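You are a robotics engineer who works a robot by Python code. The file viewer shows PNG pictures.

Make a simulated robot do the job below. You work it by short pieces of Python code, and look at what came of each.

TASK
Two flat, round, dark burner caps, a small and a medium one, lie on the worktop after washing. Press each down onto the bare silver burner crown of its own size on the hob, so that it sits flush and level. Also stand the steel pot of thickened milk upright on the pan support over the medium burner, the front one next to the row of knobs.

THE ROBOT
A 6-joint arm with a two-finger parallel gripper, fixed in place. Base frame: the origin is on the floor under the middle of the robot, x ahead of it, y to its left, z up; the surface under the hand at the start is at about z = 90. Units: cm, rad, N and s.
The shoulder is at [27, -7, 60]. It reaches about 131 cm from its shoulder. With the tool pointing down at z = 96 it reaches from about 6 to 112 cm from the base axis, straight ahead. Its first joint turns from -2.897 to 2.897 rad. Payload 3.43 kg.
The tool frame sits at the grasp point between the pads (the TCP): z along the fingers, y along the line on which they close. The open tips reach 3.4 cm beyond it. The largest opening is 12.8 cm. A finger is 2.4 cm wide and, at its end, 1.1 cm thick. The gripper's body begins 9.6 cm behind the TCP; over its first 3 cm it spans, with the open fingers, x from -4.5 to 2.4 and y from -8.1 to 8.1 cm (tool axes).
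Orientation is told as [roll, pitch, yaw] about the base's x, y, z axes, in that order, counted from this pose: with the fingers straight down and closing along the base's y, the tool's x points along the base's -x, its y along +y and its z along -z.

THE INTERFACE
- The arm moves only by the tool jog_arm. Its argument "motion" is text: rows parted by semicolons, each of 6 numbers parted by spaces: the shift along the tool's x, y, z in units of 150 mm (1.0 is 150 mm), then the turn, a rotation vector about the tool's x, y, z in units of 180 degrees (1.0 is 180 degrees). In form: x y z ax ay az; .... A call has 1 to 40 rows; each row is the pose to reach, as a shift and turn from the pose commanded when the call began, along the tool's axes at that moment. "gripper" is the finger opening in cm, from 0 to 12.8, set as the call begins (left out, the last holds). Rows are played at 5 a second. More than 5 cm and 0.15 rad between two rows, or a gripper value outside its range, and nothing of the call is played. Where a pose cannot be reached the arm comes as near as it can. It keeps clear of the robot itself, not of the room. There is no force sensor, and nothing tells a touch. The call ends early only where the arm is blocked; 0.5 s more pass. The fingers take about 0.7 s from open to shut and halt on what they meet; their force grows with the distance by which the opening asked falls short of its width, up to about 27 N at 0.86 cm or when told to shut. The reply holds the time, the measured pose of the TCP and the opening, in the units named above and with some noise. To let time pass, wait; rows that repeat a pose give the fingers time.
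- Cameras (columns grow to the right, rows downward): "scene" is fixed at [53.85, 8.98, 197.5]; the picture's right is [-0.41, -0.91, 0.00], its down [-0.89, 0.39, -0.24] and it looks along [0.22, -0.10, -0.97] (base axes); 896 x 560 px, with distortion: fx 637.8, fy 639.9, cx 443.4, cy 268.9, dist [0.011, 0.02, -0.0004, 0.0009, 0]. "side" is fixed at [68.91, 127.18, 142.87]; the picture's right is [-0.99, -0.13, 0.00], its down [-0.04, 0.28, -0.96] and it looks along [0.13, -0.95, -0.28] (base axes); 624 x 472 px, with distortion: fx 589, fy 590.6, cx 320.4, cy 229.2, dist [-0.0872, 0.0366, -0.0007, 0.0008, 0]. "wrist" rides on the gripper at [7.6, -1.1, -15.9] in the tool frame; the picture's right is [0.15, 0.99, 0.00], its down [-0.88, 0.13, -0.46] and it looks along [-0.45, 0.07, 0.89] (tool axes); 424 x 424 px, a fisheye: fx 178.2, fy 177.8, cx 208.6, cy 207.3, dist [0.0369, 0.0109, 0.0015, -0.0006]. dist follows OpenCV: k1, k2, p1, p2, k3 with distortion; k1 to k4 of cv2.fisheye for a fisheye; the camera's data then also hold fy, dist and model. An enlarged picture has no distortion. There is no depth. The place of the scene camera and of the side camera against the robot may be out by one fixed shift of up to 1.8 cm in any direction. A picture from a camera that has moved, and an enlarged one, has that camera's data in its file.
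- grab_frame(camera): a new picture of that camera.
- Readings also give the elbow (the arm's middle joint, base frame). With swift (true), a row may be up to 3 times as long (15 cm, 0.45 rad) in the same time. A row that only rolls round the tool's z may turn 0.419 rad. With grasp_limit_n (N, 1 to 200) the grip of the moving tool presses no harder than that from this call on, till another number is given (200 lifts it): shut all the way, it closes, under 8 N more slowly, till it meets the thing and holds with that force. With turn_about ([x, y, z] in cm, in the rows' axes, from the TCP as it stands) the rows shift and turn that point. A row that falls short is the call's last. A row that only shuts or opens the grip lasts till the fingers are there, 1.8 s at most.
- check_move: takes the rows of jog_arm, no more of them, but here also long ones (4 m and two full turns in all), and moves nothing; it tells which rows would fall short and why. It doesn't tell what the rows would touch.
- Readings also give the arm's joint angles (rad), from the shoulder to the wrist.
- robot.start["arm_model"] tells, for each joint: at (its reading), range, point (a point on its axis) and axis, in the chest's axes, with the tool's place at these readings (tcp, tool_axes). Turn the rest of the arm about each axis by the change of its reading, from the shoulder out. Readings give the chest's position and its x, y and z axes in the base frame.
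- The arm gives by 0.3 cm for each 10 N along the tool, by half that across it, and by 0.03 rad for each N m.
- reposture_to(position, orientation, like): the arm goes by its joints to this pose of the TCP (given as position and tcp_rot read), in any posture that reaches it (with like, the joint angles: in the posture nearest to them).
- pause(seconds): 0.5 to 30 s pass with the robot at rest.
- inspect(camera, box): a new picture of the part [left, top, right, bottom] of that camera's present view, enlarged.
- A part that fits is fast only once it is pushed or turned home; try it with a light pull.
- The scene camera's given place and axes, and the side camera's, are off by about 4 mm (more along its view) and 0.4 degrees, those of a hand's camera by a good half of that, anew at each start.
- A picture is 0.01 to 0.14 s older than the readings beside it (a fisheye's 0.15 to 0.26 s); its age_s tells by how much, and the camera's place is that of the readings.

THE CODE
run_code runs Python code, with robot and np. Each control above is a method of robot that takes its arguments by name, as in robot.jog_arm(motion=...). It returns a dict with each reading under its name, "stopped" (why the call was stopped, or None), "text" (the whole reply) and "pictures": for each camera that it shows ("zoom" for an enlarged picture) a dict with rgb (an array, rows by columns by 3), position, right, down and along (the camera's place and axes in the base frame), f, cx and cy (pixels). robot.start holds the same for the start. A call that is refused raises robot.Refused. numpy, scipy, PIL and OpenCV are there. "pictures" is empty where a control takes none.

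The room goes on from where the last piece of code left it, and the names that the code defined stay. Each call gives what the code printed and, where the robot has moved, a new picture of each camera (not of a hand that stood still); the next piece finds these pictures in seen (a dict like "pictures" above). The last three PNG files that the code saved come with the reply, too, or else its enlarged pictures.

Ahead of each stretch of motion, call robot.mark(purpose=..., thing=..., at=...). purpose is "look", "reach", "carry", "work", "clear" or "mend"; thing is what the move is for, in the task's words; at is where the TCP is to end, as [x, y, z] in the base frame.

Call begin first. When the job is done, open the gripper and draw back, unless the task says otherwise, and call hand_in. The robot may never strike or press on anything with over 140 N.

Request:
begin()

```text
The code runs in /workdir/runs/start0.
time: 0.0
position: [56.72, 28.69, 113.42]
tcp_rot: [0.0, -0.001, -0.002]
grip_width: 12.79
joint angles: [-0.881, -0.042, 0.0, 1.251, -0.002, 1.929, 0.881]
elbow: [28.32, -5.43, 117.25]
chest position: [27.02, -0.01, 59.86]
chest axes: [[1.0, -0.0002, -0.0013], [0.0002, 1.0, 0.0], [0.0013, 0.0, 1.0]]
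at 0 s; pictures: scene, wrist, side
```

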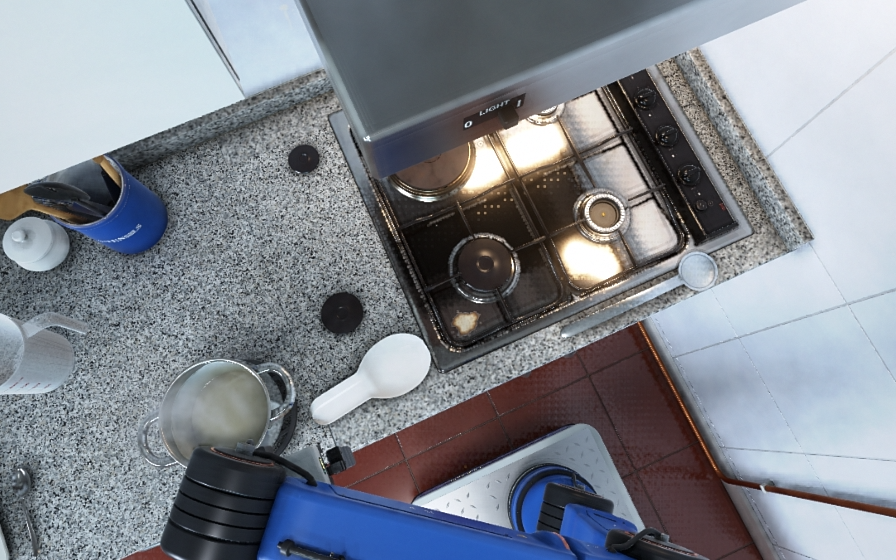

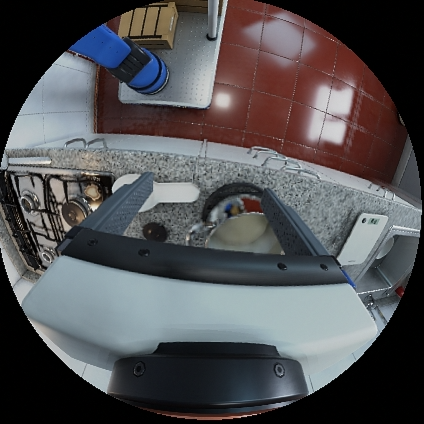

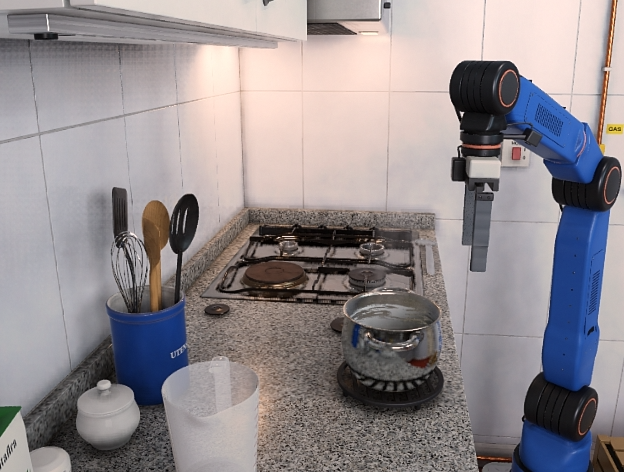

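```python
print({k:v for k,v in robot.start.items() if k not in('pictures',)})
for c,p in robot.start['pictures'].items():
    print(c,{k:(v if k!='rgb' else v.shape) for k,v in p.items()})
r=robot.inspect(camera='scene',box=[420,60,740,320])
r=robot.inspect(camera='scene',box=[120,280,440,520])
r=robot.inspect(camera='side',box=[190,200,460,420])
```

```text
{'stopped': None, 'text': 'time: 0.0\nposition: [56.72, 28.69, 113.42]\ntcp_rot: [0.0, -0.001, -0.002]\ngrip_width: 12.79\njoint angles: [-0.881, -0.042, 0.0, 1.251, -0.002, 1.929, 0.881]\nelbow: [28.32, -5.43, 117.25]\nchest position: [27.02, -0.01, 59.86]\nchest axes: [[1.0, -0.0002, -0.0013], [0.0002, 1.0, 0.0], [0.0013, 0.0, 1.0]]', 'time': 0.0, 'position': [56.72, 28.69, 113.42], 'tcp_rot': [0.0, -0.001, -0.002], 'grip_width': 12.79, 'joint angles': [-0.881, -0.042, 0.0, 1.251, -0.002, 1.929, 0.881], 'elbow': [28.32, -5.43, 117.25], 'chest position': [27.02, -0.01, 59.86], 'chest axes': [[1.0, -0.0002, -0.0013], [0.0002, 1.0, 0.0], [0.0013, 0.0, 1.0]], 'arm_model': {'at': [-0.88157, -0.04154, 0.0, 1.25175, -0.00192, 1.92929, 0.88191], 'range': [[-2.86234, 2.86234], [-1.46608, 2.05949], [0.0, 0.0], [0.03491, 2.56563], [-2.86234, 2.86234], [-2.00713, 2.00713], [-3.00197, 3.00197]], 'point': [[-0.06, -7.0, -16.34], [-0.08, -7.0, 0.16], [-0.56, -7.55, 17.31], [1.19, -5.37, 57.54], [9.45, 4.68, 67.25], [29.17, 28.62, 78.97], [29.19, 28.62, 71.97]], 'axis': [[0.0013, 0.0, -1.0], [-0.7718, 0.6359, -0.001], [0.0, 0.0, 0.0], [-0.7718, 0.6359, -0.001], [0.5946, 0.7221, 0.3535], [-0.7713, 0.6365, -0.0029], [0.0041, 0.0004, -1.0]], 'slides': [False, False, False, False, False, False, False], 'tcp': [29.27, 28.63, 53.87], 'tool_axes': [[-1.0, 0.0011, -0.0041], [0.0011, 1.0, 0.0004], [0.0041, 0.0004, -1.0]]}}
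scene {'position': array([ 53.85,   8.98, 197.5 ]), 'right': array([-0.4063, -0.9137,  0.    ]), 'down': array([-0.8865,  0.3942, -0.2425]), 'along': array([ 0.2216, -0.0985, -0.9701]), 'f': 637.8, 'cx': 443.4, 'cy': 268.9, 'fy': 639.9, 'dist': array([ 0.011 ,  0.02  , -0.0004,  0.0009,  0.    ]), 'model': 'radial', 'age_s': 0.103, 'rgb': (560, 896, 3)}
wrist {'position': array([ 48.84,  27.41, 129.36]), 'right': array([-0.1449,  0.9894,  0.0011]), 'down': array([0.8808, 0.1285, 0.4558]), 'along': array([ 0.451 ,  0.0671, -0.8901]), 'f': 178.2, 'cx': 208.6, 'cy': 207.3, 'fy': 177.8, 'dist': array([ 0.0369,  0.0109,  0.0015, -0.0006]), 'model': 'fisheye', 'age_s': 0.246, 'rgb': (424, 424, 3)}
side {'position': array([ 68.91, 127.18, 142.87]), 'right': array([-0.9913, -0.1319,  0.    ]), 'down': array([-0.0372,  0.2797, -0.9594]), 'along': array([ 0.1265, -0.951 , -0.2822]), 'f': 589.0, 'cx': 320.4, 'cy': 229.2, 'fy': 590.6, 'dist': array([-0.0872,  0.0366, -0.0007,  0.0008,  0.    ]), 'model': 'radial', 'age_s': 0.103, 'rgb': (472, 624, 3)}
at 0 s; pictures: 002_zoom.png, 003_zoom.png, 004_zoom.png
```

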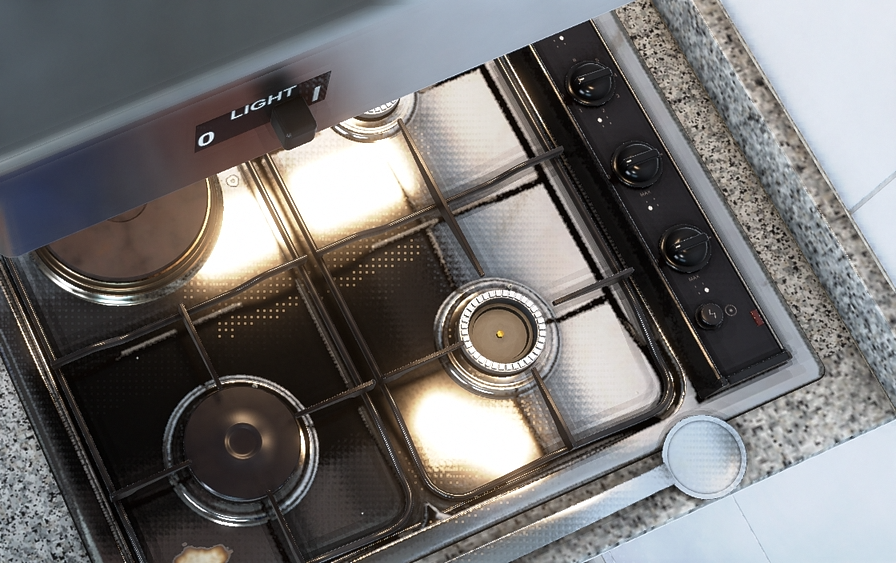

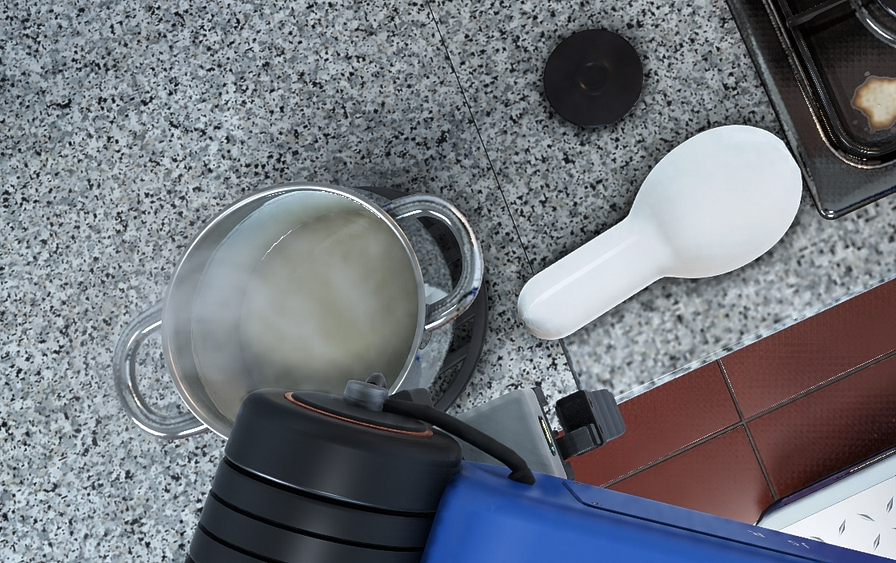

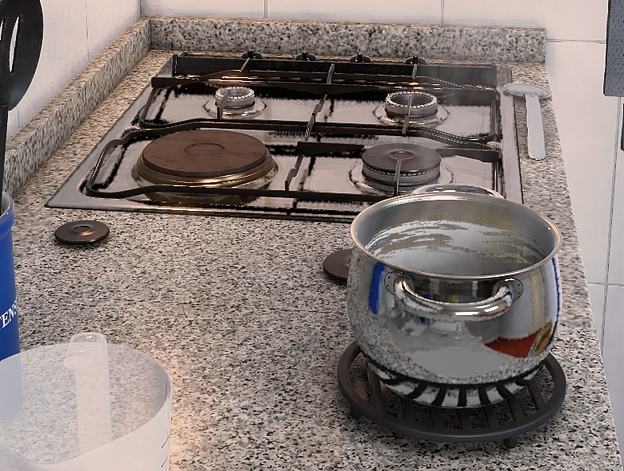

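```python
import cv2
from PIL import Image
Z={}
def zoom(name,cam,box):
    r=robot.inspect(camera=cam,box=box); p=r['pictures']['zoom']; Z[name]=p
    print(name,{k:(v if k!='rgb' else v.shape) for k,v in p.items()})
    return p
zoom('sc_mcrown','scene',[555,180,655,250])
zoom('sd_hob','side',[250,215,410,305])
zoom('sc_scrown','scene',[495,80,595,150])
```

```text
sc_mcrown {'position': array([ 53.85,   8.98, 197.5 ]), 'right': array([-0.4063, -0.9137,  0.    ]), 'down': array([-0.8865,  0.3942, -0.2425]), 'along': array([ 0.2216, -0.0985, -0.9701]), 'f': 5149.6, 'cx': -854.1, 'cy': 714.4, 'age_s': 0.103, 'rgb': (563, 896, 3)}
sd_hob {'position': array([ 68.91, 127.18, 142.87]), 'right': array([-0.9913, -0.1319,  0.    ]), 'down': array([-0.0372,  0.2797, -0.9594]), 'along': array([ 0.1265, -0.951 , -0.2822]), 'f': 2290.0, 'cx': 274.3, 'cy': 115.5, 'age_s': 0.103, 'rgb': (471, 624, 3)}
sc_scrown {'position': array([ 53.85,   8.98, 197.5 ]), 'right': array([-0.4063, -0.9137,  0.    ]), 'down': array([-0.8865,  0.3942, -0.2425]), 'along': array([ 0.2216, -0.0985, -0.9701]), 'f': 5155.7, 'cx': -371.5, 'cy': 1519.3, 'age_s': 0.103, 'rgb': (563, 896, 3)}
at 0 s; pictures: 005_zoom.png, 006_zoom.png, 007_zoom.png
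```

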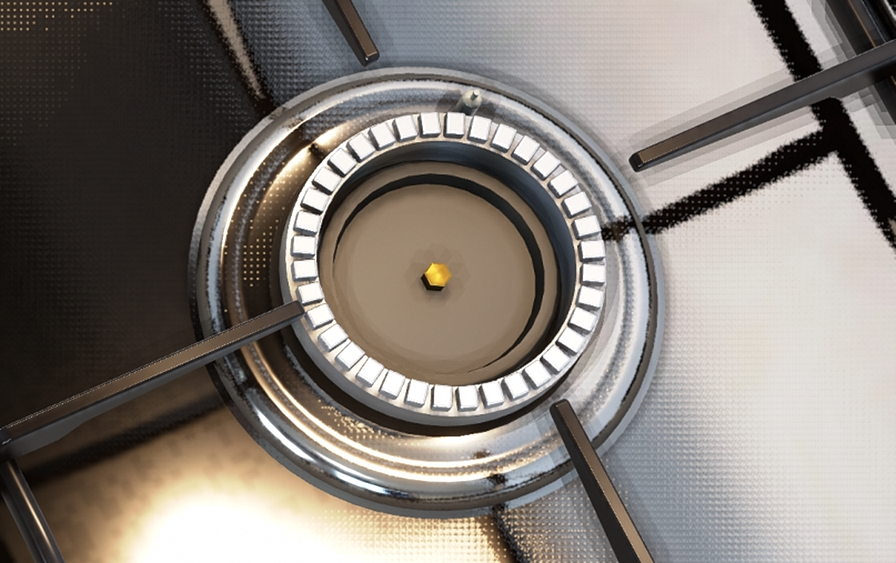

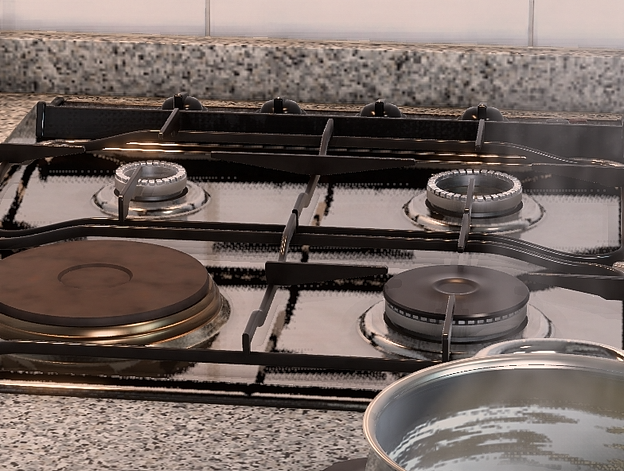

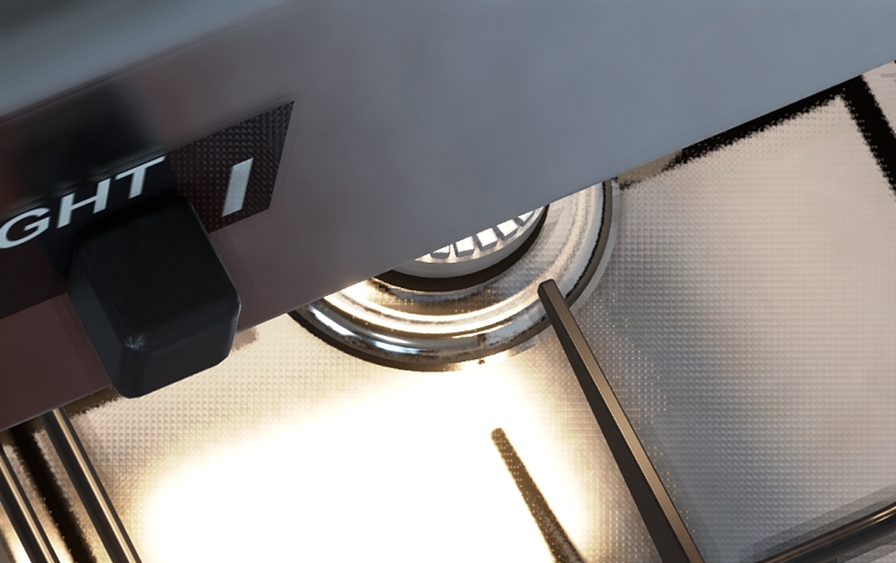

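```python
zoom('sc_scap','scene',[255,125,355,195])
zoom('sc_mcap','scene',[290,278,390,348])
zoom('sd_pot','side',[310,280,460,415])
```

```text
sc_scap {'position': array([ 53.85,   8.98, 197.5 ]), 'right': array([-0.4063, -0.9137,  0.    ]), 'down': array([-0.8865,  0.3942, -0.2425]), 'along': array([ 0.2216, -0.0985, -0.9701]), 'f': 5149.6, 'cx': 1564.6, 'cy': 1156.9, 'age_s': 0.103, 'rgb': (563, 896, 3)}
sc_mcap {'position': array([ 53.85,   8.98, 197.5 ]), 'right': array([-0.4063, -0.9137,  0.    ]), 'down': array([-0.8865,  0.3942, -0.2425]), 'along': array([ 0.2216, -0.0985, -0.9701]), 'f': 5149.6, 'cx': 1282.7, 'cy': -73.4, 'age_s': 0.103, 'rgb': (563, 896, 3)}
sd_pot {'position': array([ 68.91, 127.18, 142.87]), 'right': array([-0.9913, -0.1319,  0.    ]), 'down': array([-0.0372,  0.2797, -0.9594]), 'along': array([ 0.1265, -0.951 , -0.2822]), 'f': 2023.3, 'cx': 87.1, 'cy': -174.2, 'age_s': 0.103, 'rgb': (471, 624, 3)}
at 0 s; pictures: 008_zoom.png, 009_zoom.png, 010_zoom.png
```

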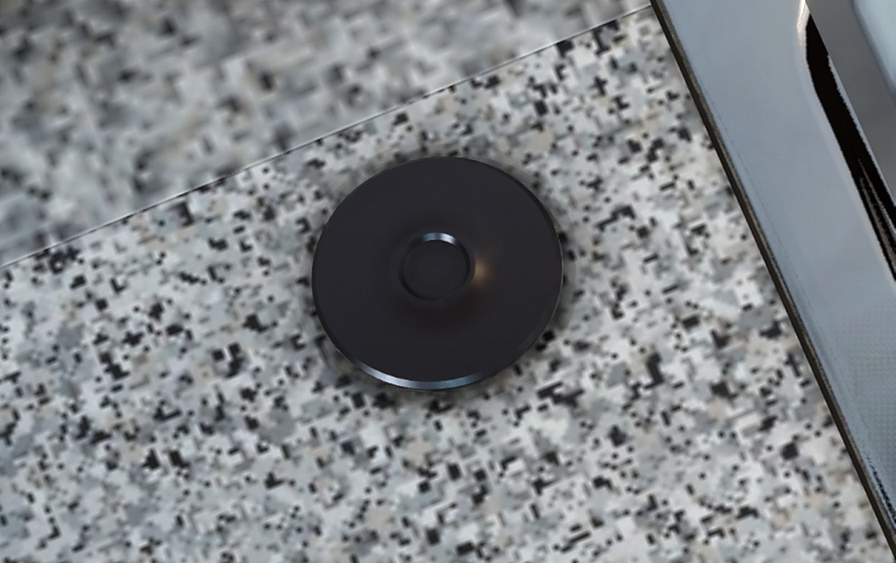

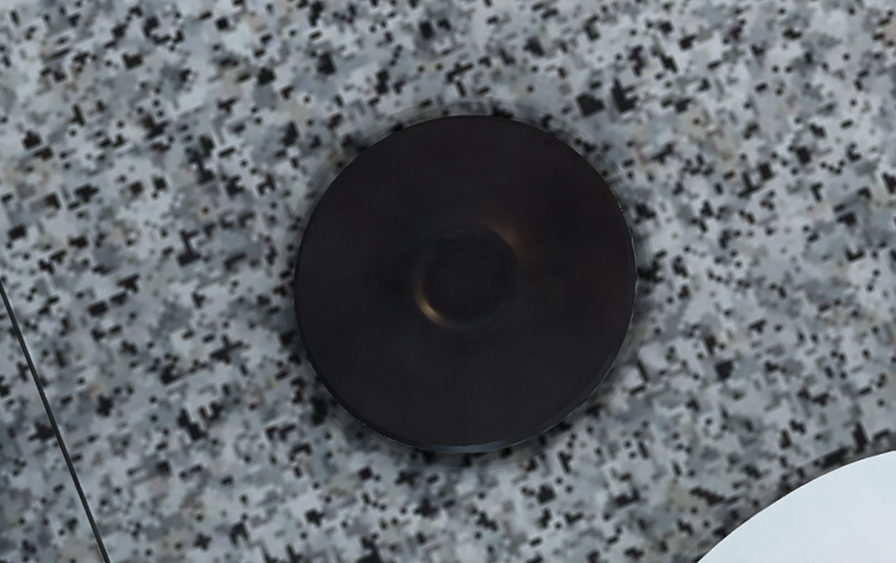

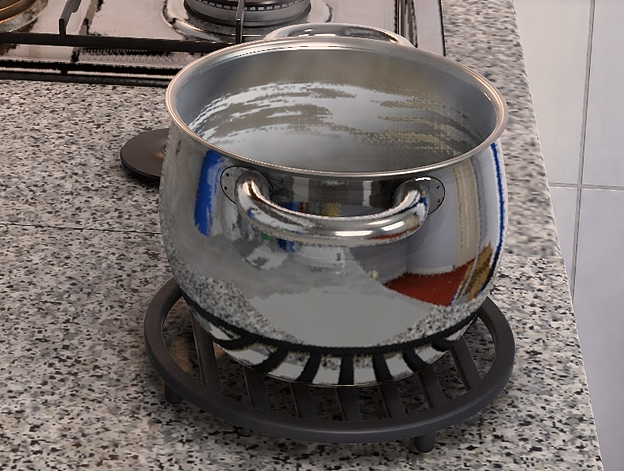

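```python
zoom('sd_scap','side',[190,290,244,330])
zoom('sd_scrown','side',[260,228,316,270])
zoom('sd_mcrown','side',[343,228,399,270])
```

```text
sd_scap {'position': array([ 68.91, 127.18, 142.87]), 'right': array([-0.9913, -0.1319,  0.    ]), 'down': array([-0.0372,  0.2797, -0.9594]), 'along': array([ 0.1265, -0.951 , -0.2822]), 'f': 6719.7, 'cx': 1498.5, 'cy': -689.3, 'age_s': 0.103, 'rgb': (471, 624, 3)}
sd_scrown {'position': array([ 68.91, 127.18, 142.87]), 'right': array([-0.9913, -0.1319,  0.    ]), 'down': array([-0.0372,  0.2797, -0.9594]), 'along': array([ 0.1265, -0.951 , -0.2822]), 'f': 6545.8, 'cx': 672.4, 'cy': 15.7, 'age_s': 0.103, 'rgb': (471, 624, 3)}
sd_mcrown {'position': array([ 68.91, 127.18, 142.87]), 'right': array([-0.9913, -0.1319,  0.    ]), 'down': array([-0.0372,  0.2797, -0.9594]), 'along': array([ 0.1265, -0.951 , -0.2822]), 'f': 6545.8, 'cx': -250.8, 'cy': 15.7, 'age_s': 0.103, 'rgb': (471, 624, 3)}
at 0 s; pictures: 011_zoom.png, 012_zoom.png, 013_zoom.png
```

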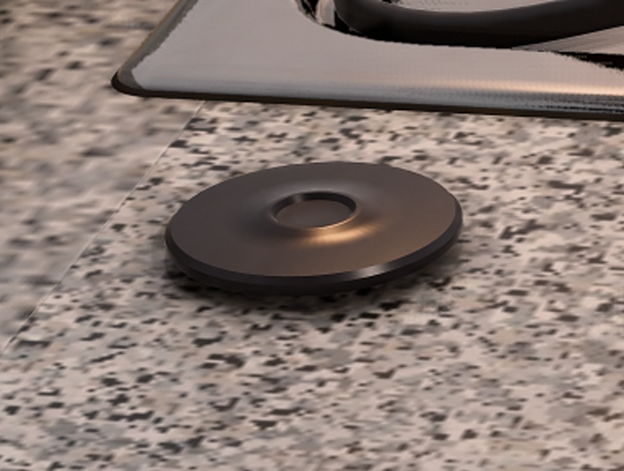

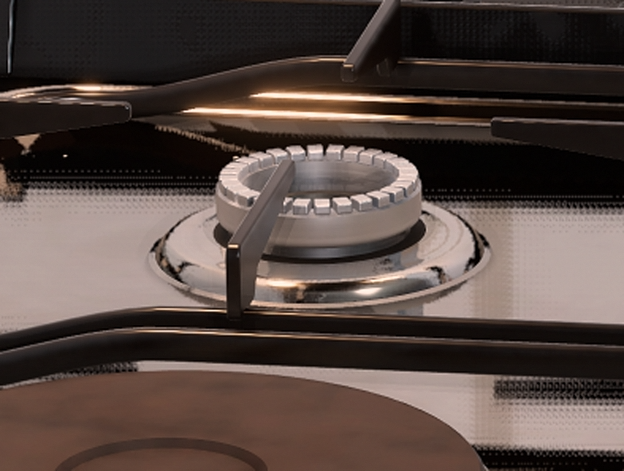

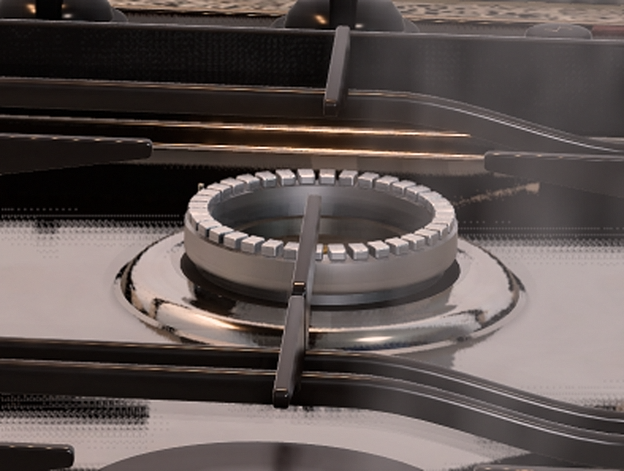

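```python
from scipy.spatial.transform import Rotation as Rot
from scipy.optimize import least_squares
np.set_printoptions(precision=2,suppress=True,linewidth=150)
def camR(p): return np.array([p['right'],p['down'],p['along']],float)
def ray(p,u,v):
    fy=p.get('fy',p['f'])
    K=np.array([[p['f'],0,p['cx']],[0,fy,p['cy']],[0,0,1.]])
    if p.get('model')=='fisheye':
        x=(u-p['cx'])/p['f']; y=(v-p['cy'])/fy
        td=np.hypot(x,y); k=p['dist']; t=td
        for _ in range(30):
            fv=t*(1+k[0]*t**2+k[1]*t**4+k[2]*t**6+k[3]*t**8)-td
            df=1+3*k[0]*t**2+5*k[1]*t**4+7*k[2]*t**6+9*k[3]*t**8
            t-=fv/df
        d=np.array([np.sin(t)*x/max(td,1e-9),np.sin(t)*y/max(td,1e-9),np.cos(t)])
    elif 'dist' in p:
        q=cv2.undistortPoints(np.array([[[u,v]]],float),K,np.array(p['dist'],float))[0,0]
        d=np.array([q[0],q[1],1])
    else:
        d=np.array([(u-p['cx'])/p['f'],(v-p['cy'])/fy,1])
    d=camR(p).T@d
    return np.array(p['position'],float),d/np.linalg.norm(d)
def proj(p,X):
    X=np.atleast_2d(np.array(X,float)); c=(X-p['position'])@camR(p).T
    fy=p.get('fy',p['f'])
    if p.get('model')=='fisheye':
        r=np.hypot(c[:,0],c[:,1]); t=np.arctan2(r,c[:,2]); k=p['dist']
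        td=t*(1+k[0]*t**2+k[1]*t**4+k[2]*t**6+k[3]*t**8)
        x=td*c[:,0]/r; y=td*c[:,1]/r
    else:
        x=c[:,0]/c[:,2]; y=c[:,1]/c[:,2]
        if 'dist' in p:
            k1,k2,p1,p2,k3=p['dist']; r2=x*x+y*y; s=1+k1*r2+k2*r2**2+k3*r2**3
            x,y=x*s+2*p1*x*y+p2*(r2+2*x*x), y*s+p1*(r2+2*y*y)+2*p2*x*y
    return np.c_[p['f']*x+p['cx'],fy*y+p['cy']]
def onz(p,u,v,z):
    o,d=ray(p,u,v); return o+d*(z-o[2])/d[2]
def tri(*obs):
    A=np.zeros((3,3));b=np.zeros(3);rs=[]
    for p,u,v in obs:
        o,d=ray(p,u,v); M=np.eye(3)-np.outer(d,d); A+=M;b+=M@o; rs.append((o,M))
    X=np.linalg.solve(A,b)
    return X,[round(float(np.linalg.norm(M@(X-o))),2) for o,M in rs]
print('mcrown',tri((Z['sc_mcrown'],448,261),(Z['sd_mcrown'],321,211)))
print('scap',tri((Z['sc_scap'],437,266),(Z['sd_scap'],315,210)))
print('hob corner', tri((robot.start['pictures']['scene'],329,115),(Z['sd_scap'],112,80)))
for z in (90,91,92,93,94):
    print(z,'scrown',onz(Z['sd_scrown'],318,176,z),'mcrown',onz(Z['sd_mcrown'],321,211,z),onz(Z['sc_mcrown'],448,261,z),'mcap',onz(Z['sc_mcap'],466,281,z),'scap',onz(Z['sc_scap'],437,266,z))
S=robot.start['pictures']
print(proj(S['scene'],[56.72,28.69,113.42-3.4]),proj(S['side'],[56.72,28.69,113.42-3.4]))
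zoom('sd_grip','side',[430,140,530,290])
zoom('sc_grip','scene',[290,420,380,490])
zoom('wr0','wrist',[90,140,330,300])
```

```text
mcrown (array([ 75.64, -31.82,  91.14]), [0.28, 0.28])
scap (array([107.18,  12.81,  90.23]), [0.26, 0.26])
hob corner (array([113.71,   5.48,  89.46]), [0.22, 0.22])
90 scrown [ 99.91 -34.88  90.  ] mcrown [ 75.51 -35.12  90.  ] [ 76.16 -32.29  90.  ] mcap [78.36 16.99 90.  ] scap [107.58  12.85  90.  ]
91 scrown [ 99.33 -31.81  91.  ] mcrown [ 75.38 -32.05  91.  ] [ 75.95 -31.91  91.  ] mcap [78.14 16.92 91.  ] scap [107.08  12.81  91.  ]
92 scrown [ 98.74 -28.75  92.  ] mcrown [ 75.26 -28.98  92.  ] [ 75.75 -31.52  92.  ] mcap [77.91 16.84 92.  ] scap [106.58  12.77  92.  ]
93 scrown [ 98.15 -25.68  93.  ] mcrown [ 75.13 -25.91  93.  ] [ 75.54 -31.14  93.  ] mcap [77.68 16.77 93.  ] scap [106.08  12.74  93.  ]
94 scrown [ 97.57 -22.62  94.  ] mcrown [ 75.01 -22.84  94.  ] [ 75.33 -30.76  94.  ] mcap [77.45 16.69 94.  ] scap [105.58  12.7   94.  ]
[[296.91 471.64]] [[465.36 254.8 ]]
sd_grip {'position': array([ 68.91, 127.18, 142.87]), 'right': array([-0.99, -0.13,  0.  ]), 'down': array([-0.04,  0.28, -0.96]), 'along': array([ 0.13, -0.95, -0.28]), 'f': 1834.7, 'cx': -189.5, 'cy': 280.0, 'age_s': 0.103, 'rgb': (471, 624, 3)}
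sc_grip {'position': array([ 53.85,   8.98, 197.5 ]), 'right': array([-0.41, -0.91,  0.  ]), 'down': array([-0.89,  0.39, -0.24]), 'along': array([ 0.22, -0.1 , -0.97]), 'f': 5161.8, 'cx': 1324.8, 'cy': -1218.0, 'age_s': 0.103, 'rgb': (563, 896, 3)}
wr0 {'position': array([ 48.84,  27.41, 129.36]), 'right': array([-0.14,  0.99,  0.  ]), 'down': array([0.88, 0.13, 0.46]), 'along': array([ 0.45,  0.07, -0.89]), 'f': 247.0, 'cx': 208.5, 'cy': 186.5, 'age_s': 0.246, 'rgb': (424, 424, 3)}
at 0 s; pictures: 014_zoom.png, 015_zoom.png, 016_zoom.png
```

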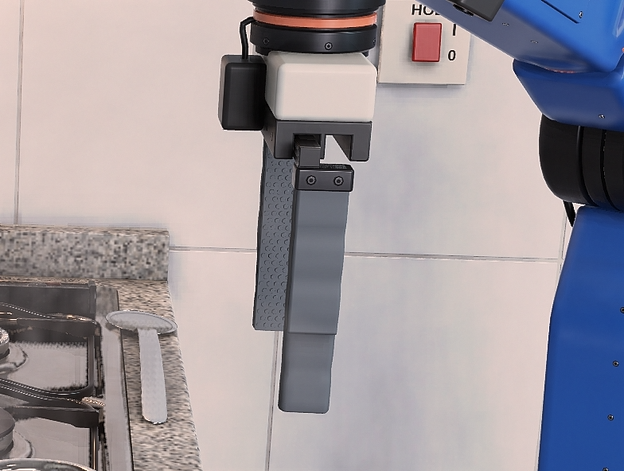

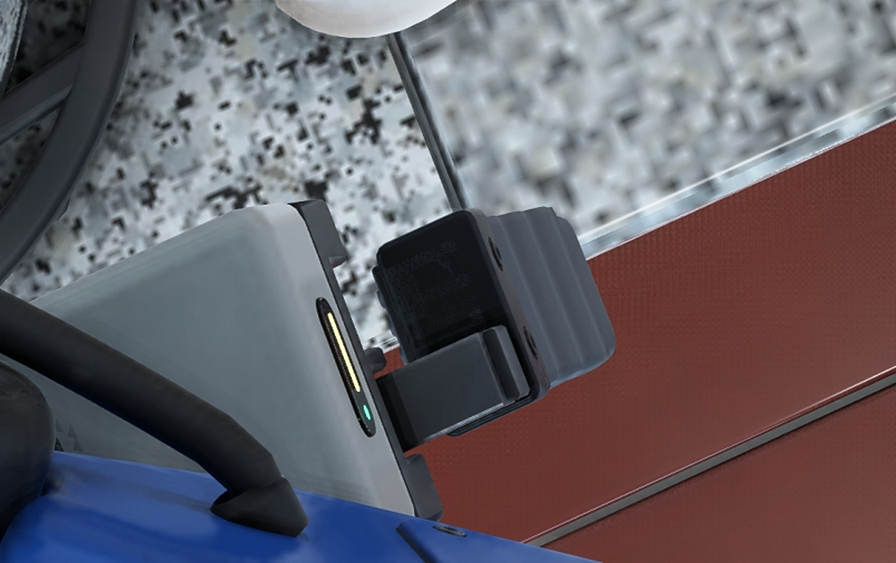

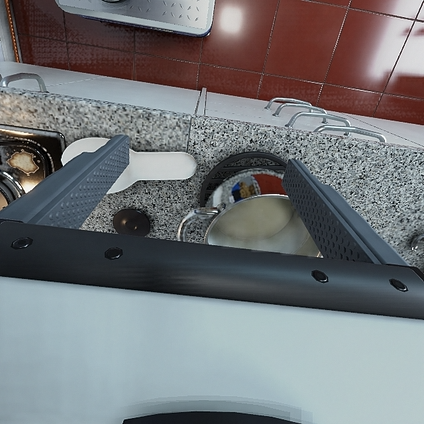

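```python
R0=np.array([[-1,0,0],[0,1,0],[0,0,-1.]])
def toolR(rpy): return Rot.from_euler('xyz',rpy).as_matrix()@R0
def tool_pts(r,pts):
    return np.array(r['position'])+np.array(pts,float)@toolR(r['tcp_rot']).T
pts=[[1.2,7.5,3.4],[-1.2,7.5,3.4],[1.2,-6.4,3.4],[-1.2,-6.4,3.4],[1.2,-7.5,3.4],[-1.2,-7.5,3.4]]
X=tool_pts(robot.start,pts)
print(X); print(proj(Z['sd_grip'],X)); print(proj(Z['sc_grip'],X))
print('wrist',proj(Z['wr0'],tool_pts(robot.start,[[1.2,6.4,3.4],[-1.2,6.4,3.4],[1.2,-6.4,3.4],[-1.2,-6.4,3.4],[1.2,7.5,3.4],[1.2,-7.5,3.4]])))
sc=S['scene'];sd=S['side']
print('edge',[onz(sc,u,v,89.5) for u,v in [(812,243),(640,322),(400,432),(160,547)]])
zoom('sd_tips','side',[450,230,506,280])
zoom('sd_hood','side',[270,0,420,70])
print(proj(Z['sd_tips'],X))
```

```text
[[ 55.54  36.19 110.02]
 [ 57.94  36.19 110.02]
 [ 55.51  22.29 110.02]
 [ 57.91  22.29 110.02]
 [ 55.51  21.19 110.02]
 [ 57.91  21.19 110.02]]
[[302.89 408.  ]
 [255.07 405.78]
 [274.07 325.79]
 [232.21 324.08]
 [272.09 320.15]
 [230.63 318.46]]
[[-272.64  685.47]
 [-322.76  541.  ]
 [ 535.16  319.05]
 [ 480.78  179.21]
 [ 597.97  290.56]
 [ 543.27  151.08]]
wrist [[287.17 163.52]
 [279.29 188.58]
 [133.32 141.8 ]
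 [133.04 169.02]
 [299.79 165.3 ]
 [119.47 139.84]]
edge [array([ 56.55, -62.82,  89.5 ]), array([ 56.38, -28.85,  89.5 ]), array([56.3 , 15.69, 89.5 ]), array([55.67, 56.78, 89.5 ])]
sd_tips {'position': array([ 68.91, 127.18, 142.87]), 'right': array([-0.99, -0.13,  0.  ]), 'down': array([-0.04,  0.28, -0.96]), 'along': array([ 0.13, -0.95, -0.28]), 'f': 5513.4, 'cx': -1172.9, 'cy': -8.1, 'age_s': 0.103, 'rgb': (471, 624, 3)}
sd_hood {'position': array([ 68.91, 127.18, 142.87]), 'right': array([-0.99, -0.13,  0.  ]), 'down': array([-0.04,  0.28, -0.96]), 'along': array([ 0.13, -0.95, -0.28]), 'f': 2417.4, 'cx': 209.6, 'cy': 1038.2, 'age_s': 0.103, 'rgb': (471, 624, 3)}
[[306.77 376.55]
 [163.06 369.87]
 [220.17 129.52]
 [ 94.35 124.36]
 [214.22 112.54]
 [ 89.63 107.48]]
at 0 s; pictures: 017_zoom.png, 018_zoom.png
```

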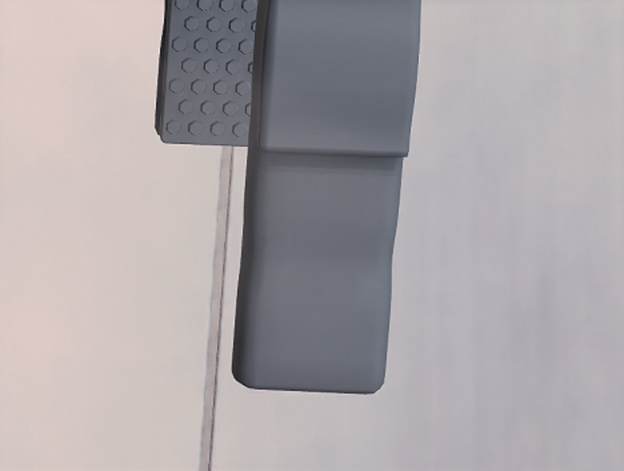

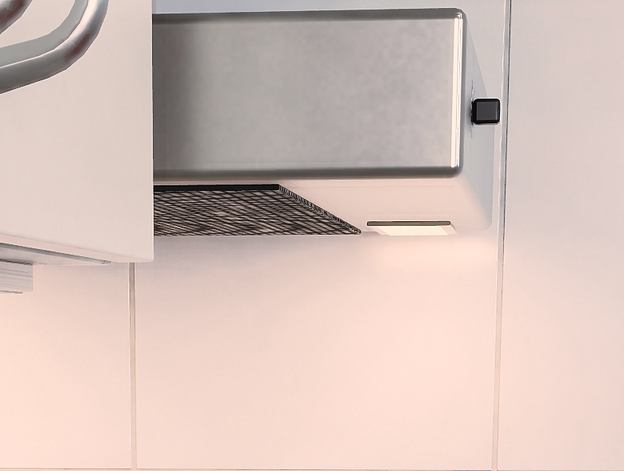

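```python
zoom('sc_pot','scene',[125,345,315,475])
zoom('sc_back','scene',[180,20,400,190])
print('hood corner',tri((sc,375,178),(Z['sd_hood'],462,172)))
zoom('sd_all','side',[0,0,624,472])
```

```text
sc_pot {'position': array([ 53.85,   8.98, 197.5 ]), 'right': array([-0.41, -0.91,  0.  ]), 'down': array([-0.89,  0.39, -0.24]), 'along': array([ 0.22, -0.1 , -0.97]), 'f': 2775.1, 'cx': 1417.7, 'cy': -329.5, 'age_s': 0.103, 'rgb': (563, 896, 3)}
sc_back {'position': array([ 53.85,   8.98, 197.5 ]), 'right': array([-0.41, -0.91,  0.  ]), 'down': array([-0.89,  0.39, -0.24]), 'along': array([ 0.22, -0.1 , -0.97]), 'f': 2124.7, 'cx': 958.1, 'cy': 824.4, 'age_s': 0.103, 'rgb': (563, 896, 3)}
hood corner (array([ 73.35,   6.1 , 150.  ]), [0.33, 0.33])
sd_all {'position': array([ 68.91, 127.18, 142.87]), 'right': array([-0.99, -0.13,  0.  ]), 'down': array([-0.04,  0.28, -0.96]), 'along': array([ 0.13, -0.95, -0.28]), 'f': 568.8, 'cx': 321.1, 'cy': 228.2, 'age_s': 0.103, 'rgb': (471, 624, 3)}
at 0 s; pictures: 019_zoom.png, 020_zoom.png, 021_zoom.png
```

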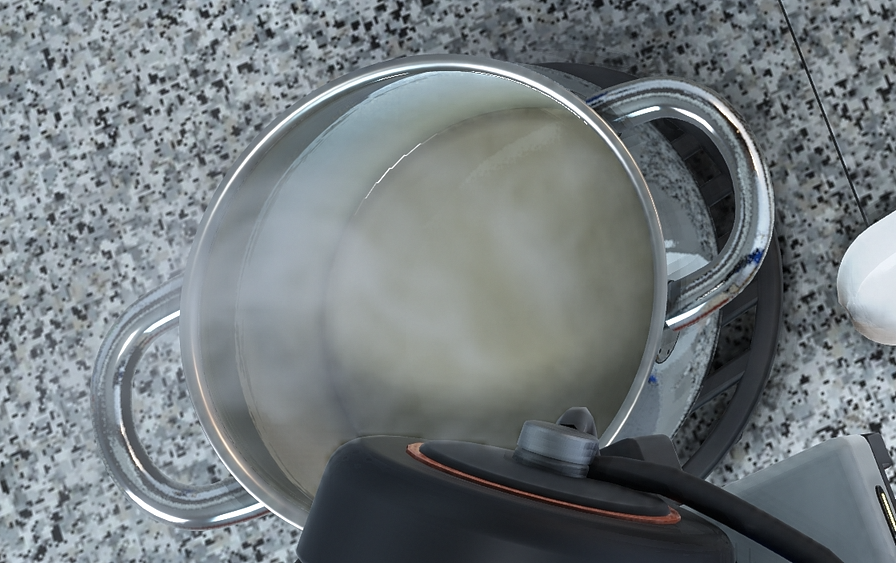

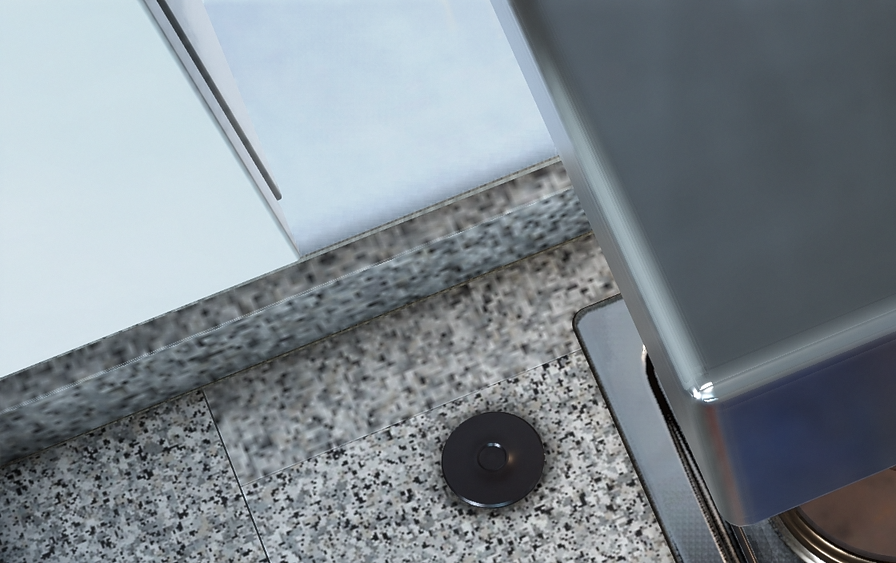

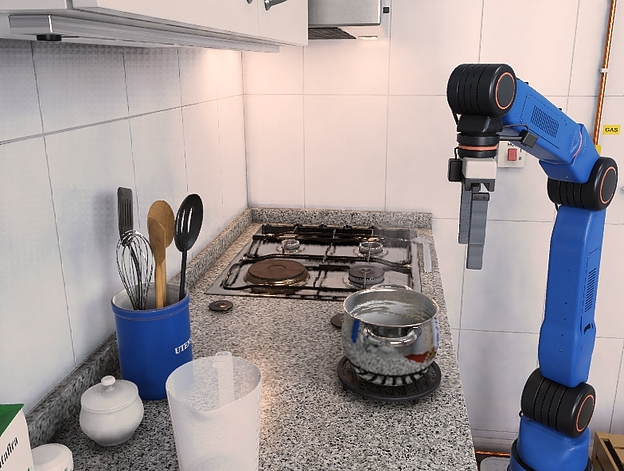

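```python
def fitcircle(obs,x0,fix={}):
    # obs: list of (pic,[(u,v)..]); horizontal circle x,y,z,r
    idx=[i for i in range(4) if i not in fix]
    def full(q):
        x=np.array(x0,float); x[idx]=q
        for k,v in fix.items(): x[k]=v
        return x
    th=np.linspace(0,2*np.pi,1440)
    def res(q):
        x=full(q); out=[]
        for p,uv in obs:
            for u,v in uv:
                P=onz(p,u,v,x[2]); d=P[:2]-x[:2]; n=d/np.linalg.norm(d)
                Q=np.r_[x[:2]+n*x[3],x[2]]; T=Q+0.01*np.array([-n[1],n[0],0])
                a,b=proj(p,[Q,T]); t=(b-a)/np.linalg.norm(b-a)
                e=(np.array([u,v])-a); e=e[0]*t[1]-e[1]*t[0]
                out.append(e/p['f']*np.linalg.norm(Q-p['position']))
        return out
    s=least_squares(res,np.array(x0,float)[idx]); return full(s.x),np.sqrt(np.mean(s.fun**2))
rim_sc=[(180,320),(200,222),(260,132),(340,76),(440,55),(530,68),(610,120),(655,195),(669,280),(650,370),(610,440),(200,420),(250,493),(296,528)]
rim_sd=[(166,100),(200,58),(260,41),(330,37),(420,50),(480,75),(508,113),(480,150),(420,171),(350,177),(270,168),(200,139)]
print('rim',fitcircle([(Z['sc_pot'],rim_sc),(Z['sd_pot'],rim_sd)],[66,35,102,8]))
milk=[(325,310),(335,255),(365,198),(418,145),(480,115),(540,108),(330,370),(350,420)]
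for z in (92,93,94,95,96,97,98): print(z,fitcircle([(Z['sc_pot'],milk)],[66,35,z,7],{2:z}))
m2=[(238,290),(250,230),(290,165),(340,118),(400,82),(245,380),(270,440),(305,490)]
for z in (95,96,97,98,99,100): print('m2',z,fitcircle([(Z['sc_pot'],m2)],[66,35,z,7],{2:z}))
print('upstand foot',onz(Z['sc_back'],400,303,89.5),onz(Z['sc_back'],590,235,89.5))
print('cab corner',tri((Z['sc_back'],300,257),(Z['sd_hood'],153,261)))
print('handles',tri((Z['sc_pot'],108,440),(Z['sd_pot'],325,228)),tri((Z['sc_pot'],748,170),(Z['sd_pot'],342,28)))
print('fingers', tri((Z['sc_mcrown'],371,58),(Z['sd_mcrown'],151,142)),tri((Z['sc_mcrown'],560,403),(Z['sd_mcrown'],487,155)),tri((Z['sc_mcrown'],300,306),(Z['sd_mcrown'],314,197)),tri((Z['sc_mcrown'],636,160),(Z['sd_mcrown'],332,100)))
print('small fingers',tri((Z['sc_scrown'],547,283),(Z['sd_scrown'],493,121)))
```

```text
rim (array([ 69.1 ,  38.15, 103.36,   8.05]), np.float64(0.10784019290885052))
92 (array([69.37, 38.52, 92.  ,  7.21]), np.float64(0.012812810699086687))
93 (array([69.22, 38.24, 93.  ,  7.14]), np.float64(0.012691362256436007))
94 (array([69.08, 37.96, 94.  ,  7.07]), np.float64(0.01256991381379288))
95 (array([68.93, 37.68, 95.  ,  7.  ]), np.float64(0.012448465371148734))
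96 (array([68.78, 37.4 , 96.  ,  6.93]), np.float64(0.012327016928503694))
97 (array([68.64, 37.12, 97.  ,  6.87]), np.float64(0.012205568485858112))
98 (array([68.49, 36.84, 98.  ,  6.8 ]), np.float64(0.012084120043212684))
m2 95 (array([69.82, 39.25, 95.  ,  8.4 ]), np.float64(0.07964631181926647))
m2 96 (array([69.67, 38.95, 96.  ,  8.32]), np.float64(0.07886927463079005))
m2 97 (array([69.51, 38.66, 97.  ,  8.23]), np.float64(0.07809223744230509))
m2 98 (array([69.36, 38.36, 98.  ,  8.15]), np.float64(0.07731520025382917))
m2 99 (array([69.2 , 38.07, 99.  ,  8.07]), np.float64(0.07653816306534761))
m2 100 (array([ 69.04,  37.77, 100.  ,   7.99]), np.float64(0.07576112587686683))
upstand foot [118.59  14.29  89.5 ] [118.2    3.05  89.5 ]
cab corner (array([ 86.85,  13.45, 145.89]), [0.26, 0.26])
handles (array([ 69.16,  49.45, 102.52]), [0.03, 0.03]) (array([ 68.76,  27.05, 102.59]), [0.08, 0.08])
fingers (array([ 80.04, -31.79,  92.83]), [0.32, 0.32]) (array([ 71.5 , -31.9 ,  92.78]), [0.28, 0.28]) (array([ 75.67, -27.83,  92.8 ]), [0.29, 0.29]) (array([ 75.64, -35.91,  92.86]), [0.32, 0.32])
small fingers (array([ 95.04, -31.84,  92.79]), [0.33, 0.33])
at 0 s; pictures: none, as the robot has not moved
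```

```python
from scipy.interpolate import BSpline
from scipy.spatial.transform import Slerp
def readings(n=8):
    P=[];Q=[];W=[]
    for _ in range(n):
        r=robot.grab_frame(camera='wrist'); P.append(r['position']);Q.append(r['tcp_rot']);W.append(r['grip_width'])
    return np.mean(P,0),np.mean(Q,0),np.mean(W),np.std(P,0),np.std(Q,0)
np.set_printoptions(precision=3,suppress=True,linewidth=150)
rd=readings(); print(rd)
CMD={'p':rd[0].copy(),'R':toolR(rd[1])}
def rows_for(poses):
    out=[]
    for p,R in poses:
        s=CMD['R'].T@(np.array(p)-CMD['p'])/15
        a=Rot.from_matrix(CMD['R'].T@R).as_rotvec()/np.pi
        out.append(' '.join('%.5f'%v for v in np.r_[s,a]))
    return '; '.join(out)
def curve(pts,R1=None,v=3.8,w=0.12,acc=1.3,rot_span=(0,1),n=None):
    """flowing path: B-spline on control points from the commanded pose; v cm/row, acc cm/row^2"""
    C=np.array([CMD['p']]+[np.array(q,float) for q in pts]); k=min(3,len(C)-1)
    if len(C)>3: k=2
    t=np.r_[[0]*k,np.linspace(0,1,len(C)-k+1),[1]*k]
    D=BSpline(t,C,k)(np.linspace(0,1,1000)); s=np.r_[0,np.cumsum(np.linalg.norm(np.diff(D,axis=0),axis=1))]; L=s[-1]
    R1=CMD['R'] if R1 is None else R1
    sl=Slerp([0,1],Rot.from_matrix([CMD['R'],R1])); ang=Rot.from_matrix(CMD['R'].T@R1).magnitude()
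    vv=min(v,np.sqrt(max(L,1e-6)*acc)); ta=vv/acc; T=max(L,1e-6)/vv+ta
    N=int(np.ceil(T)) if n is None else n
    while True:
        tt=np.arange(1,N+1)/N*T
        d=np.where(tt<ta,0.5*acc*tt**2,np.where(tt<T-ta,0.5*acc*ta**2+vv*(tt-ta),max(L,1e-6)-0.5*acc*(T-tt)**2))
        f=d/max(L,1e-6); g=np.clip((f-rot_span[0])/(rot_span[1]-rot_span[0]),0,1)
        if rot_span!=(0,1): g=0.5*g+0.5*g*g*(3-2*g)
        if np.max(np.diff(np.r_[0,g]))*ang<=w: break
        N+=1
    P=np.array([np.interp(f*L,s,D[:,i]) for i in range(3)]).T; P[-1]=C[-1]
    return [(P[i],sl(float(g[i])).as_matrix()) for i in range(N)]
LOG=[]
def play(poses,**kw):
    r=robot.jog_arm(motion=rows_for(poses),**kw)
    CMD['p']=np.array(poses[-1][0],float); CMD['R']=poses[-1][1]
    LOG.append(r)
    print('t',r['time'],'pos',r['position'],'rot',r['tcp_rot'],'w',r['grip_width'],'stopped',r['stopped'],'| cmd',CMD['p'],'rows',len(poses),'elbow',r['elbow'])
    return r
def yawR(d): return toolR([0,0,np.radians(d)])
Y=yawR(-45)
chk=[([79.4,17,100],Y),([79.4,17,93.5],Y),([76.9,-31.8,102],Y),([76.9,-31.8,94],Y),([108.4,12.8,104],Y),([108.4,12.8,93.5],Y),([100.5,-31.8,104],Y),([100.5,-31.8,94],Y)]
print(robot.check_move(motion=rows_for(chk))['text'])
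```

```text
Traceback (most recent call last):
  File "code9", line 9, in <module>
    rd=readings(); print(rd)
  File "code9", line 6, in readings
    r=robot.grab_frame(camera='wrist'); P.append(r['position']);Q.append(r['tcp_rot']);W.append(r['grip_width'])
                                                 ~^^^^^^^^^^^^
KeyError: 'position'
at 0 s; pictures: none, as the robot has not moved
```

```python
r=robot.grab_frame(camera='wrist'); print({k:v for k,v in r.items() if k!='pictures'}); print({k:v for k,v in r['pictures']['wrist'].items() if k!='rgb'})
CMD={'p':np.array(robot.start['position']),'R':toolR([0,0,0])}
def rows_for(poses):
    out=[]
    for p,R in poses:
        s=CMD['R'].T@(np.array(p)-CMD['p'])/15
        a=Rot.from_matrix(CMD['R'].T@R).as_rotvec()/np.pi
        out.append(' '.join('%.5f'%v for v in np.r_[s,a]))
    return '; '.join(out)
def curve(pts,R1=None,v=3.8,w=0.12,acc=1.3,rot_span=(0,1),n=None):
    """flowing path: B-spline on control points from the commanded pose; v cm/row, acc cm/row^2"""
    C=np.array([CMD['p']]+[np.array(q,float) for q in pts]); k=min(2,len(C)-1)
    t=np.r_[[0]*k,np.linspace(0,1,len(C)-k+1),[1]*k]
    D=BSpline(t,C,k)(np.linspace(0,1,1000)); s=np.r_[0,np.cumsum(np.linalg.norm(np.diff(D,axis=0),axis=1))]; L=s[-1]
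    R1=CMD['R'] if R1 is None else R1
    sl=Slerp([0,1],Rot.from_matrix([CMD['R'],R1])); ang=Rot.from_matrix(CMD['R'].T@R1).magnitude()
    vv=min(v,np.sqrt(max(L,1e-6)*acc)); ta=vv/acc; T=max(L,1e-6)/vv+ta
    N=int(np.ceil(T)) if n is None else n
    while True:
        tt=np.arange(1,N+1)/N*T
        d=np.where(tt<ta,0.5*acc*tt**2,np.where(tt<T-ta,0.5*acc*ta**2+vv*(tt-ta),max(L,1e-6)-0.5*acc*(T-tt)**2))
        f=d/max(L,1e-6); g=np.clip((f-rot_span[0])/(rot_span[1]-rot_span[0]),0,1)
        if rot_span!=(0,1): g=0.5*g+0.5*g*g*(3-2*g)
        if np.max(np.diff(np.r_[0,g]))*ang<=w: break
        N+=1
    P=np.array([np.interp(f*L,s,D[:,i]) for i in range(3)]).T; P[-1]=C[-1]
    return [(P[i],sl(float(g[i])).as_matrix()) for i in range(N)]
LOG=[]
def play(poses,**kw):
    r=robot.jog_arm(motion=rows_for(poses),**kw)
    CMD['p']=np.array(poses[-1][0],float); CMD['R']=poses[-1][1]
    LOG.append(r)
    print('t',r['time'],'pos',r['position'],'rot',r['tcp_rot'],'w',r['grip_width'],'stopped',r['stopped'],'| cmd',CMD['p'],'rows',len(poses),'elbow',r['elbow'])
    return r
def yawR(d): return toolR([0,0,np.radians(d)])
Y=yawR(-45)
chk=[([79.4,17,100],Y),([79.4,17,93.5],Y),([76.9,-31.8,102],Y),([76.9,-31.8,94],Y),([108.4,12.8,104],Y),([108.4,12.8,93.5],Y),([100.5,-31.8,104],Y),([100.5,-31.8,94],Y)]
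print(robot.check_move(motion=rows_for(chk))['text'])
ps=curve([[74,18,113.4],[79.3,17,107],[79.3,17,100]],Y)
print(np.array([p for p,R in ps]))
print('spoon rest',[onz(sc,u,v,91) for u,v in [(362,362),(375,342),(400,333),(340,385)]])
```

```text
{'stopped': None, 'text': 'taken', 'taken': ''}
{'position': array([ 48.84,  27.41, 129.36]), 'right': array([-0.145,  0.989,  0.001]), 'down': array([0.881, 0.129, 0.456]), 'along': array([ 0.451,  0.067, -0.89 ]), 'f': 178.2, 'cx': 208.6, 'cy': 207.3, 'fy': 177.8, 'dist': array([ 0.037,  0.011,  0.002, -0.001]), 'model': 'fisheye', 'age_s': 0.246}
would fall short: row 5, 6 (row 5: joint 5 at its end (1 is at the shoulder); short by 5.4 cm and 0.0 rad; another posture of the arm reaches the last pose)
[[ 57.266  28.353 113.419]
 [ 58.906  27.343 113.404]
 [ 61.642  25.671 113.34 ]
 [ 64.875  23.726 113.185]
 [ 68.12   21.816 112.905]
 [ 71.378  19.972 112.421]
 [ 74.626  18.284 111.516]
 [ 77.344  17.369 109.222]
 [ 78.717  17.11  105.731]
 [ 79.201  17.019 102.565]
 [ 79.294  17.001 100.642]
 [ 79.3    17.    100.   ]]
spoon rest [array([69.155, 16.976, 91.   ]), array([71.344, 13.734, 91.   ]), array([71.033,  9.321, 91.   ]), array([67.151, 21.703, 91.   ])]
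at 0 s; pictures: scene, wrist, side
```

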